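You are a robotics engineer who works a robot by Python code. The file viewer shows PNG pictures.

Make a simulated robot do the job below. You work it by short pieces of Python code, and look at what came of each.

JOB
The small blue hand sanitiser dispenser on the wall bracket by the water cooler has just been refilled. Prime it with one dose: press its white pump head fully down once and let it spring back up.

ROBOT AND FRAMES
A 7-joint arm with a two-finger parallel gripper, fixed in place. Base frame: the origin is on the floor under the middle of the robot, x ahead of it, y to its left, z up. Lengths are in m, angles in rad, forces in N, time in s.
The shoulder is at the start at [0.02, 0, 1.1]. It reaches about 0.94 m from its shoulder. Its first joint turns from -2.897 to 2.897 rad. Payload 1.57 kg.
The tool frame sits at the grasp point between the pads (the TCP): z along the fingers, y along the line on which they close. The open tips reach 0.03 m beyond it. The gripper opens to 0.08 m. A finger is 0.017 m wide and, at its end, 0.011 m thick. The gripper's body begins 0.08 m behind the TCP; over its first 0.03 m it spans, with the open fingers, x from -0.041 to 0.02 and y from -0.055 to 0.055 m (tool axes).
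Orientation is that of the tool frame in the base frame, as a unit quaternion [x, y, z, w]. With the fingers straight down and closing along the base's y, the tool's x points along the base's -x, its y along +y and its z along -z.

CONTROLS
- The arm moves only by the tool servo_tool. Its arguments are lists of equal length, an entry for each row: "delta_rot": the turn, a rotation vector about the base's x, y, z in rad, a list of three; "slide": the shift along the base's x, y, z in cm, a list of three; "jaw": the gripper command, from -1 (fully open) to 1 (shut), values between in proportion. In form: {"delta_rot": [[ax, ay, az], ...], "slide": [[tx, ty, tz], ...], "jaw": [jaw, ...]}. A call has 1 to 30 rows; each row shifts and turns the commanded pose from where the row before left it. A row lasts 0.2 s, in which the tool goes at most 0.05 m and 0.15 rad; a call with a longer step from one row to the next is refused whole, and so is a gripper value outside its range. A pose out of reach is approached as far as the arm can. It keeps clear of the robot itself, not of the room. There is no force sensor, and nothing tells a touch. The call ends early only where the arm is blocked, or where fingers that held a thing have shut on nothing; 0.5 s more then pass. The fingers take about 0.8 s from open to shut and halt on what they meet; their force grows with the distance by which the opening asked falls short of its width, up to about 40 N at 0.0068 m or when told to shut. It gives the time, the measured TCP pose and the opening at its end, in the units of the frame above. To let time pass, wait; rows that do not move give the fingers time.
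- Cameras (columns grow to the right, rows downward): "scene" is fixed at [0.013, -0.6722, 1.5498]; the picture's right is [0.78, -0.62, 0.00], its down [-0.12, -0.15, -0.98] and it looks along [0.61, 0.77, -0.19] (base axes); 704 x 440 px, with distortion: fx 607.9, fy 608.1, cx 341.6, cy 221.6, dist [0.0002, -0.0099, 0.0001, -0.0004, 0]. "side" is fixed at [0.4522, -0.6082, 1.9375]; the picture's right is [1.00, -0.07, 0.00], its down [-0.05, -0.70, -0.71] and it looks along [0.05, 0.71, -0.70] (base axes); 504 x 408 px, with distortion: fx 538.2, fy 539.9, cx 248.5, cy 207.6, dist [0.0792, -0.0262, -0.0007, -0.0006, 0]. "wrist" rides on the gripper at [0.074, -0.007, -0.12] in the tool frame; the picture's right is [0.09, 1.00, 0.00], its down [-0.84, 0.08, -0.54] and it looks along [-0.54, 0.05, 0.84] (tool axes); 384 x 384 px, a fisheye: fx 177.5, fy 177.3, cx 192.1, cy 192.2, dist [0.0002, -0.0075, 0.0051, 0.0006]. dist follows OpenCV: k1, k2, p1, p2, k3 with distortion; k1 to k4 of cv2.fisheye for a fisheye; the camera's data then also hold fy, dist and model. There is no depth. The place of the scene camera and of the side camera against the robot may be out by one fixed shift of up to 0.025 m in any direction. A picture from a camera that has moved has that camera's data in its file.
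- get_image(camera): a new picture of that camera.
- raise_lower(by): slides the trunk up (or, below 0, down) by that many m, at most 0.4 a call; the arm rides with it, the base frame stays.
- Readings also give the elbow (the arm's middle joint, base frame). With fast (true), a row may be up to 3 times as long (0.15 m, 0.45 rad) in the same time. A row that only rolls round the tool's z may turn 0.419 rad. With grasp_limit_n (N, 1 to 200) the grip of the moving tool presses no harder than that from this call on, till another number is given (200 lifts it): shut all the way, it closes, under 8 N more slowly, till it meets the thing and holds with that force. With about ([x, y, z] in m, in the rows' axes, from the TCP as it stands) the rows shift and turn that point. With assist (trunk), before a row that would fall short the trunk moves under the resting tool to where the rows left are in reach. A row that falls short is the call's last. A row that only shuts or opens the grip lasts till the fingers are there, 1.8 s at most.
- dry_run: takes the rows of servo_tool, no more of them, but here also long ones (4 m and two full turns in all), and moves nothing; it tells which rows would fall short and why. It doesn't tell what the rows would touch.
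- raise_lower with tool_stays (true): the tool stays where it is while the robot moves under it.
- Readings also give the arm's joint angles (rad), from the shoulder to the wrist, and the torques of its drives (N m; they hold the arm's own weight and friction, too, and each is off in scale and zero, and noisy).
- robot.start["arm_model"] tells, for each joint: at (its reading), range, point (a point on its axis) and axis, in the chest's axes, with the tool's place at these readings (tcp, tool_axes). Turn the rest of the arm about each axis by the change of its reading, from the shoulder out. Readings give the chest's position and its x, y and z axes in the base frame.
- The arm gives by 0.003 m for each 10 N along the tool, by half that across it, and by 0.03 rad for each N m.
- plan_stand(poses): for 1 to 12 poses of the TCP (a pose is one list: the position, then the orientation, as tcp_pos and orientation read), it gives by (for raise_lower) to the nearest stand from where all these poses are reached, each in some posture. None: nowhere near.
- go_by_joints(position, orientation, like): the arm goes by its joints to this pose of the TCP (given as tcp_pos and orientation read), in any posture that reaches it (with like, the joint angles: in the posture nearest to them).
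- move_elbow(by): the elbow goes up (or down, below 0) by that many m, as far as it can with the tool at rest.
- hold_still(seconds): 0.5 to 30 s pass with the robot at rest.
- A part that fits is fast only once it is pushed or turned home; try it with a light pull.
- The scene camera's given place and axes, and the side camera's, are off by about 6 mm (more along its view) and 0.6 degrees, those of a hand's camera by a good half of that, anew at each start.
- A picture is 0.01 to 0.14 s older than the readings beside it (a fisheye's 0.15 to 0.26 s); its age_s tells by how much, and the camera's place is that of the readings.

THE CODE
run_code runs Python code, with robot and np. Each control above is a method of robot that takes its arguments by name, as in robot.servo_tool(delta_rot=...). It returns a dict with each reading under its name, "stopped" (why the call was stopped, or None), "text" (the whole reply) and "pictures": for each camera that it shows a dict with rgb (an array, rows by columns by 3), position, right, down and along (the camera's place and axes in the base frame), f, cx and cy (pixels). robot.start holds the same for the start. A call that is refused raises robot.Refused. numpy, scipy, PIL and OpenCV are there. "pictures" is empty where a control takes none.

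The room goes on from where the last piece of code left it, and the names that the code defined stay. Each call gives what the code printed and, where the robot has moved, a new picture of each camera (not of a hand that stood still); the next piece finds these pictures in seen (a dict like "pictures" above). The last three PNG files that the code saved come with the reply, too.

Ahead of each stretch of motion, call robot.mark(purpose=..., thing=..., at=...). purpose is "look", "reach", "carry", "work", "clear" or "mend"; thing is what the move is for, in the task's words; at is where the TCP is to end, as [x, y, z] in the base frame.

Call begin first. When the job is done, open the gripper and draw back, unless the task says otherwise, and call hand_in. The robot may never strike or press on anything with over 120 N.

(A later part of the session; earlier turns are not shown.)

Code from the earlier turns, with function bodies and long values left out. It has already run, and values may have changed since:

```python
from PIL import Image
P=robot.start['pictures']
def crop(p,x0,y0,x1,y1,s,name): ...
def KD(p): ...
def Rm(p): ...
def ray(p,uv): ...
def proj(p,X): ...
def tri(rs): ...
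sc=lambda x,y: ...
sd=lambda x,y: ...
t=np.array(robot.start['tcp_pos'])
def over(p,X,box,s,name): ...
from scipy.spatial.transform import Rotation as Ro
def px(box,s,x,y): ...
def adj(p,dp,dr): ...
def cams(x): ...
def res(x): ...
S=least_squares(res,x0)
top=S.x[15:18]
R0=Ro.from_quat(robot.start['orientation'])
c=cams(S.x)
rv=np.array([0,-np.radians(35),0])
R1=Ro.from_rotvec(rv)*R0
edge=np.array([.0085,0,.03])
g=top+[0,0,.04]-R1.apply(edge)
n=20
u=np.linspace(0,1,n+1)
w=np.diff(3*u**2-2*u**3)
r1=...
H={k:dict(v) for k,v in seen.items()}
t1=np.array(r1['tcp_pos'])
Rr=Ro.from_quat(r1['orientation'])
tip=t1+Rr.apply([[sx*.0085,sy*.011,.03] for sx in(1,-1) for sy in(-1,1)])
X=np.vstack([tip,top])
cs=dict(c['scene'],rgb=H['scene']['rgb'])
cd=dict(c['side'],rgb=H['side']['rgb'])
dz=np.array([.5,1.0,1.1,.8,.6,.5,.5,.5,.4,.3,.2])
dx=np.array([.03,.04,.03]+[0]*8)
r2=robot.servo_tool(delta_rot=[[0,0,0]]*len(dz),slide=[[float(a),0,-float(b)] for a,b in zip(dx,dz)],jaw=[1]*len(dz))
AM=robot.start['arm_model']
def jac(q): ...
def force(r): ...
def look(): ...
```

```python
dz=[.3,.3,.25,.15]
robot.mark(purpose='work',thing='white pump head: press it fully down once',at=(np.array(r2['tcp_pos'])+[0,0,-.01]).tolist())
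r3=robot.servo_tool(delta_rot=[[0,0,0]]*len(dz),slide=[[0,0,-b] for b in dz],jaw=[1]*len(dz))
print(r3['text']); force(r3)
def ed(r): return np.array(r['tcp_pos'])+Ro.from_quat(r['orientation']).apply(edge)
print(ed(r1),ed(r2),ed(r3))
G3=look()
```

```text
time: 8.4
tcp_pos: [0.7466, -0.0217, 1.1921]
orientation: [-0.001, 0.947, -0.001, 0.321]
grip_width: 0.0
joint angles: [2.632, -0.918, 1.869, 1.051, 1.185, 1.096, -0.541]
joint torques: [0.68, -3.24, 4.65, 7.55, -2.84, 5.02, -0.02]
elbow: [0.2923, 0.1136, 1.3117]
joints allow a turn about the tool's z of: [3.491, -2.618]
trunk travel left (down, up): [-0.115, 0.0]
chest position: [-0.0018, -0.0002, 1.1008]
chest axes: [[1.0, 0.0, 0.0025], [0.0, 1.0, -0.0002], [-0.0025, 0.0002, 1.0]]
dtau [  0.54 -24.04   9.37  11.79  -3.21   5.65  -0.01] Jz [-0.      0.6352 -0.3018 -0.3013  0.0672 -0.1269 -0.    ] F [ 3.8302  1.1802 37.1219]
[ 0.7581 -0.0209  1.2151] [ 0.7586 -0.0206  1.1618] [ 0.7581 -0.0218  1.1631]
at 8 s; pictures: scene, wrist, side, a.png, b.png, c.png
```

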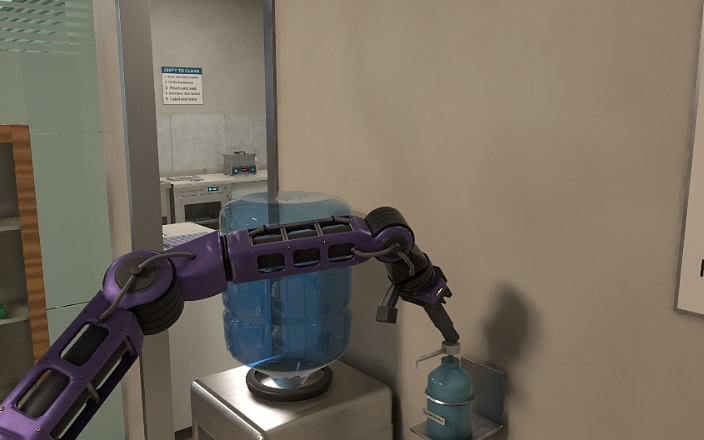

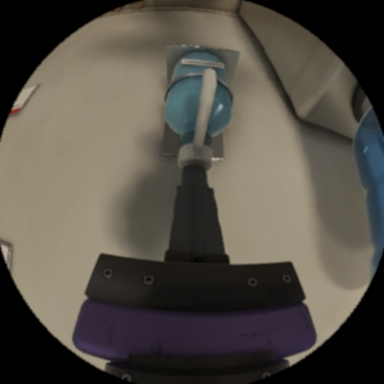

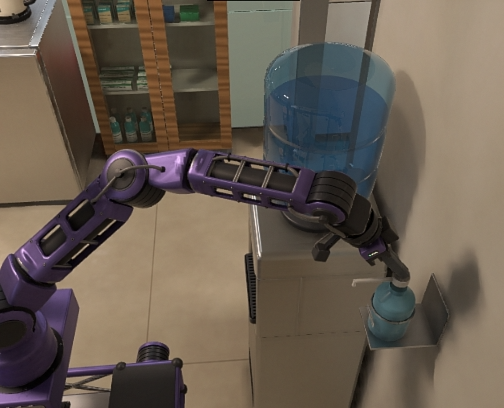

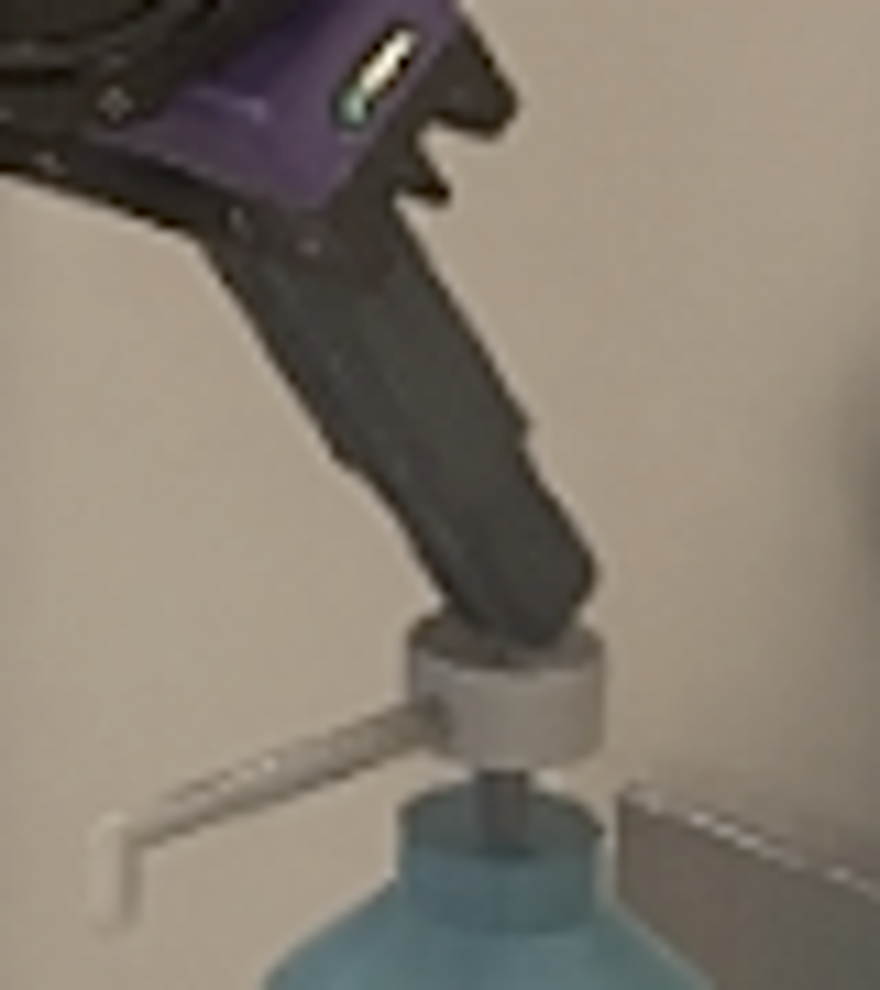

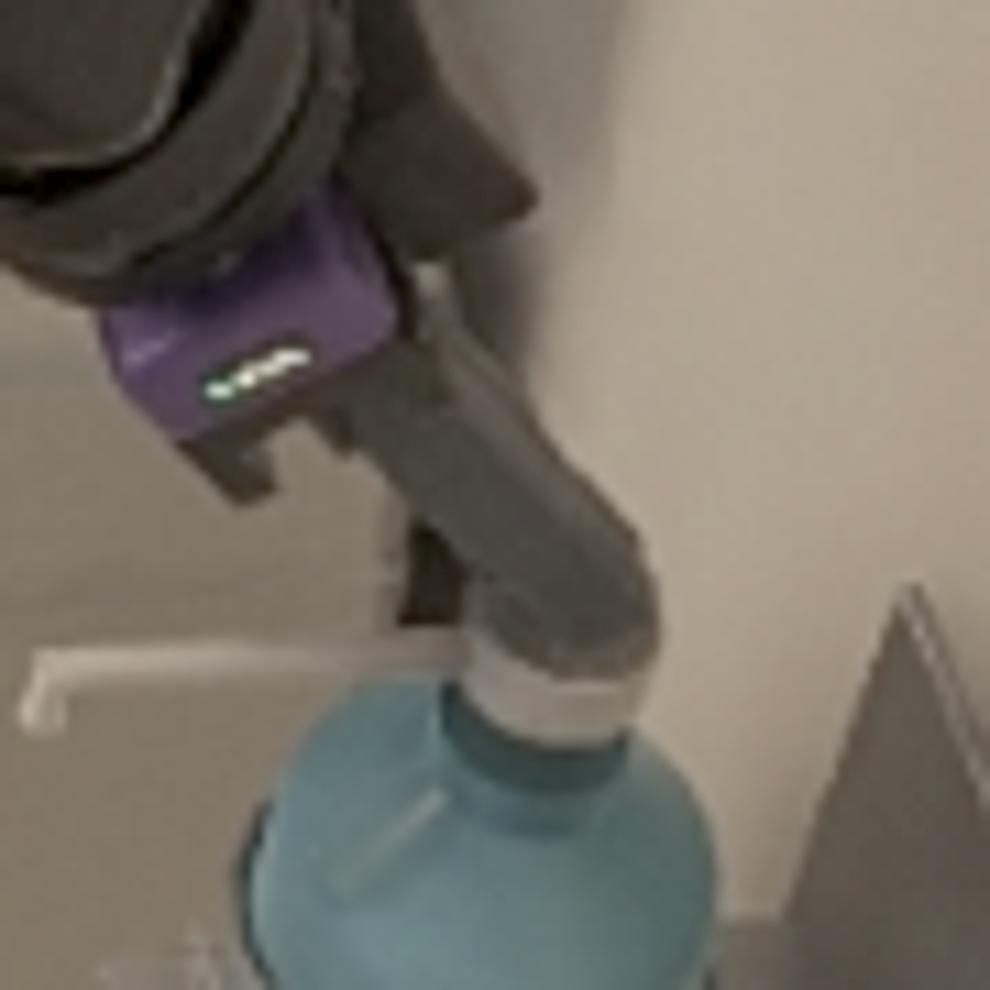

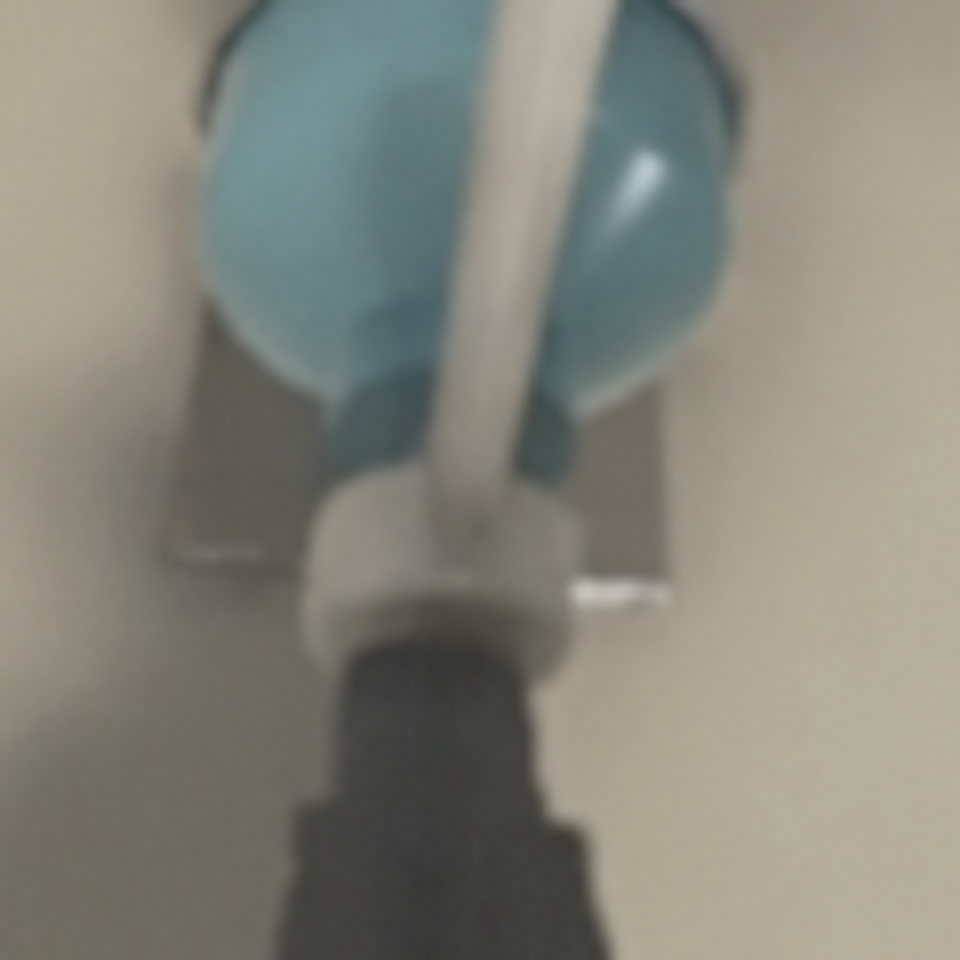

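```python
sl=[[0,0,.5],[0,0,.9],[0,0,1.1],[0,0,1.3],[0,0,1.5],[-.7,0,1.6],[-1.6,0,1.5],[-2.4,0,1.3],[-2.8,0,1.1],[-2.6,0,.8],[-1.9,0,.5],[-.8,0,.2]]
jw=[1,1,1,1,1,1,.6,.1,-.4,-.8,-1,-1]
end=t1+[.001,0,-.074]+np.sum(sl,0)/100
d=robot.dry_run(delta_rot=[[0,0,0]]*len(sl),slide=sl,jaw=jw); print(d['text'])
assert 'every row is in reach' in d['text']
robot.mark(purpose='clear',thing='white pump head: let it spring back up',at=end.tolist())
r4=robot.servo_tool(delta_rot=[[0,0,0]]*len(sl),slide=sl,jaw=jw)
print(r4['text'])
G4={k:robot.get_image(camera=k)['pictures'][k] for k in('scene','side')}
for k,box,nm in(('scene',(400,320,520,440),'a.png'),('side',(340,245,460,365),'b.png')):
    Image.fromarray(np.hstack([np.array(Image.fromarray(g[k]['rgb']).crop(box).resize((600,600),Image.BICUBIC)) for g in(P,G3,G4)])).save(nm)
```

```text
every row is in reach
time: 11.2
tcp_pos: [0.6191, -0.021, 1.2937]
orientation: [-0.001, 0.954, 0.0, 0.301]
grip_width: 0.0801
joint angles: [2.297, -0.632, 1.616, 1.328, 0.967, 1.218, -0.579]
joint torques: [0.75, 13.48, -5.52, -6.27, 0.27, -0.46, 0.07]
elbow: [0.1908, 0.1339, 1.3929]
joints allow a turn about the tool's z of: [3.665, -2.618]
trunk travel left (down, up): [-0.115, 0.0]
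chest position: [0.0, 0.0007, 1.1014]
chest axes: [[1.0, 0.0, 0.0001], [0.0, 1.0, -0.0001], [-0.0001, 0.0001, 1.0]]
at 11 s; pictures: scene, wrist, side, a.png, b.png
```

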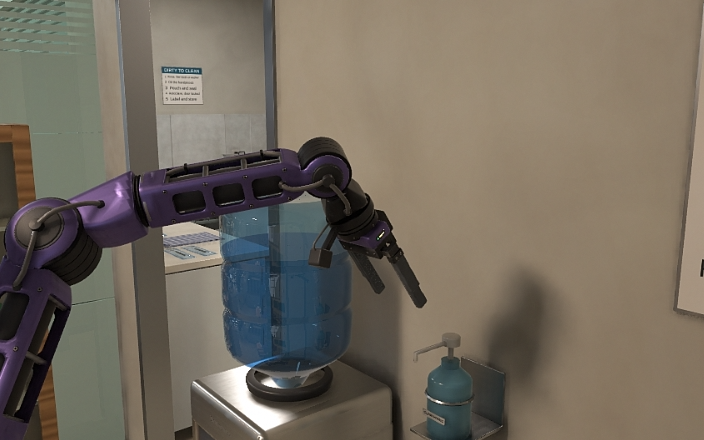

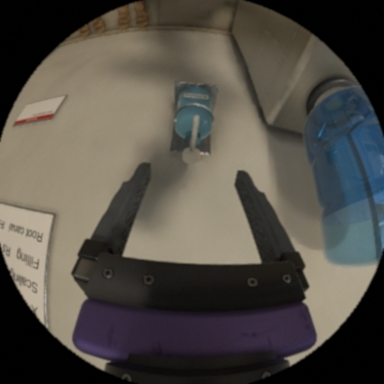

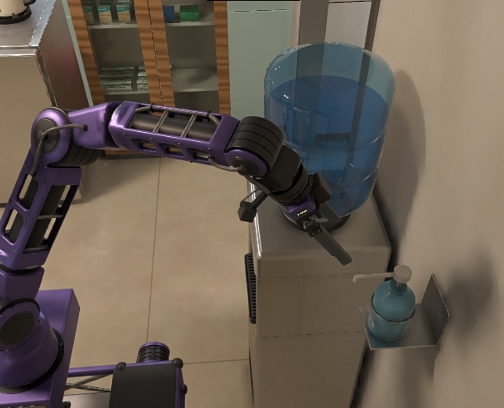

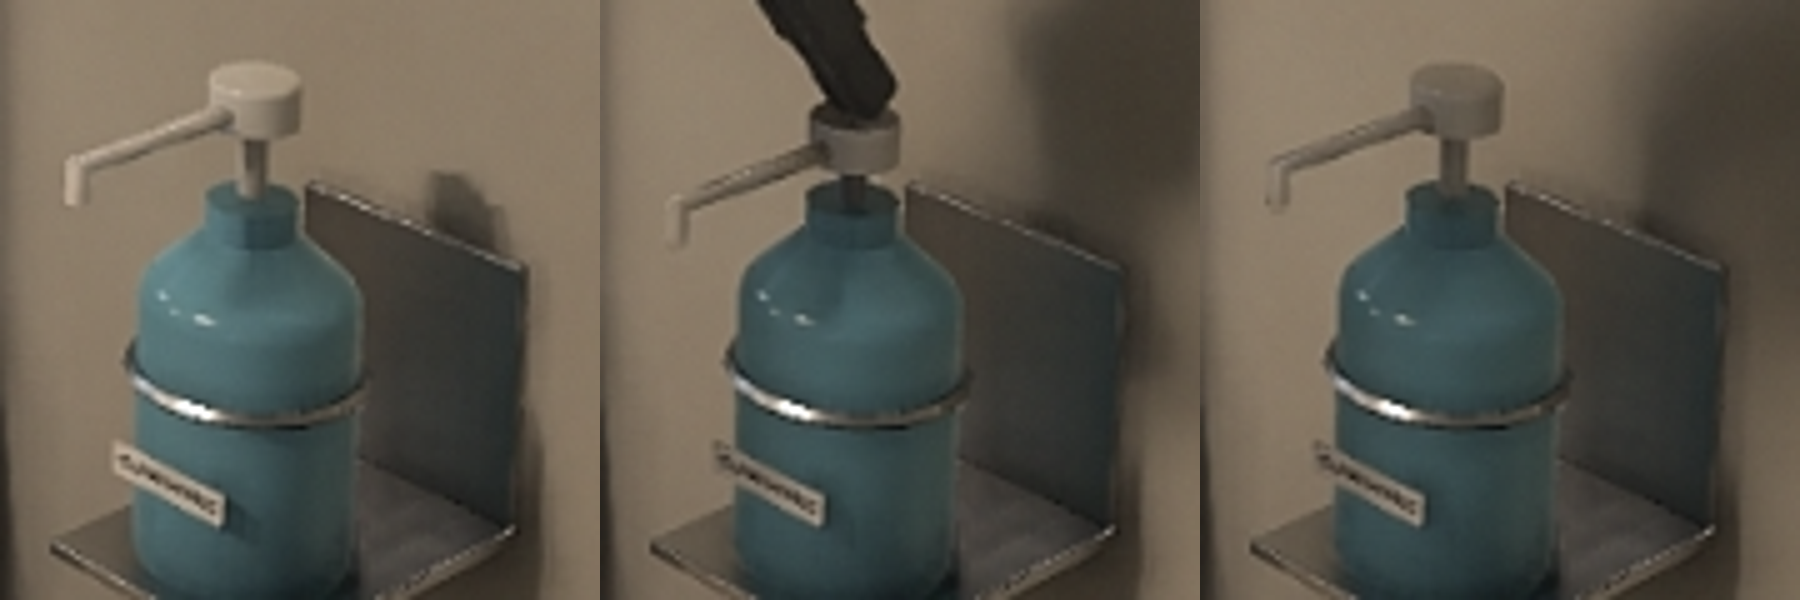

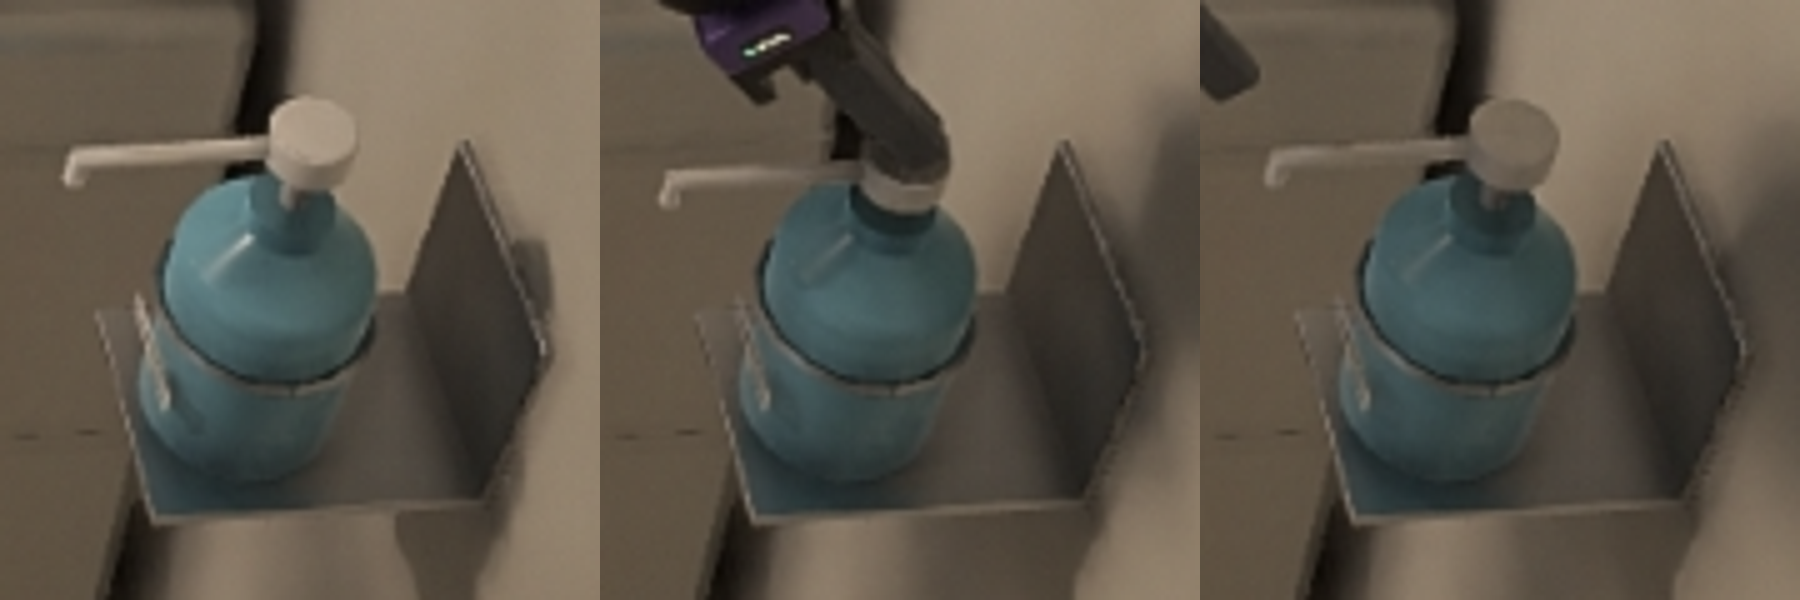

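Request:
hand_in()

```text
Handed in.
```

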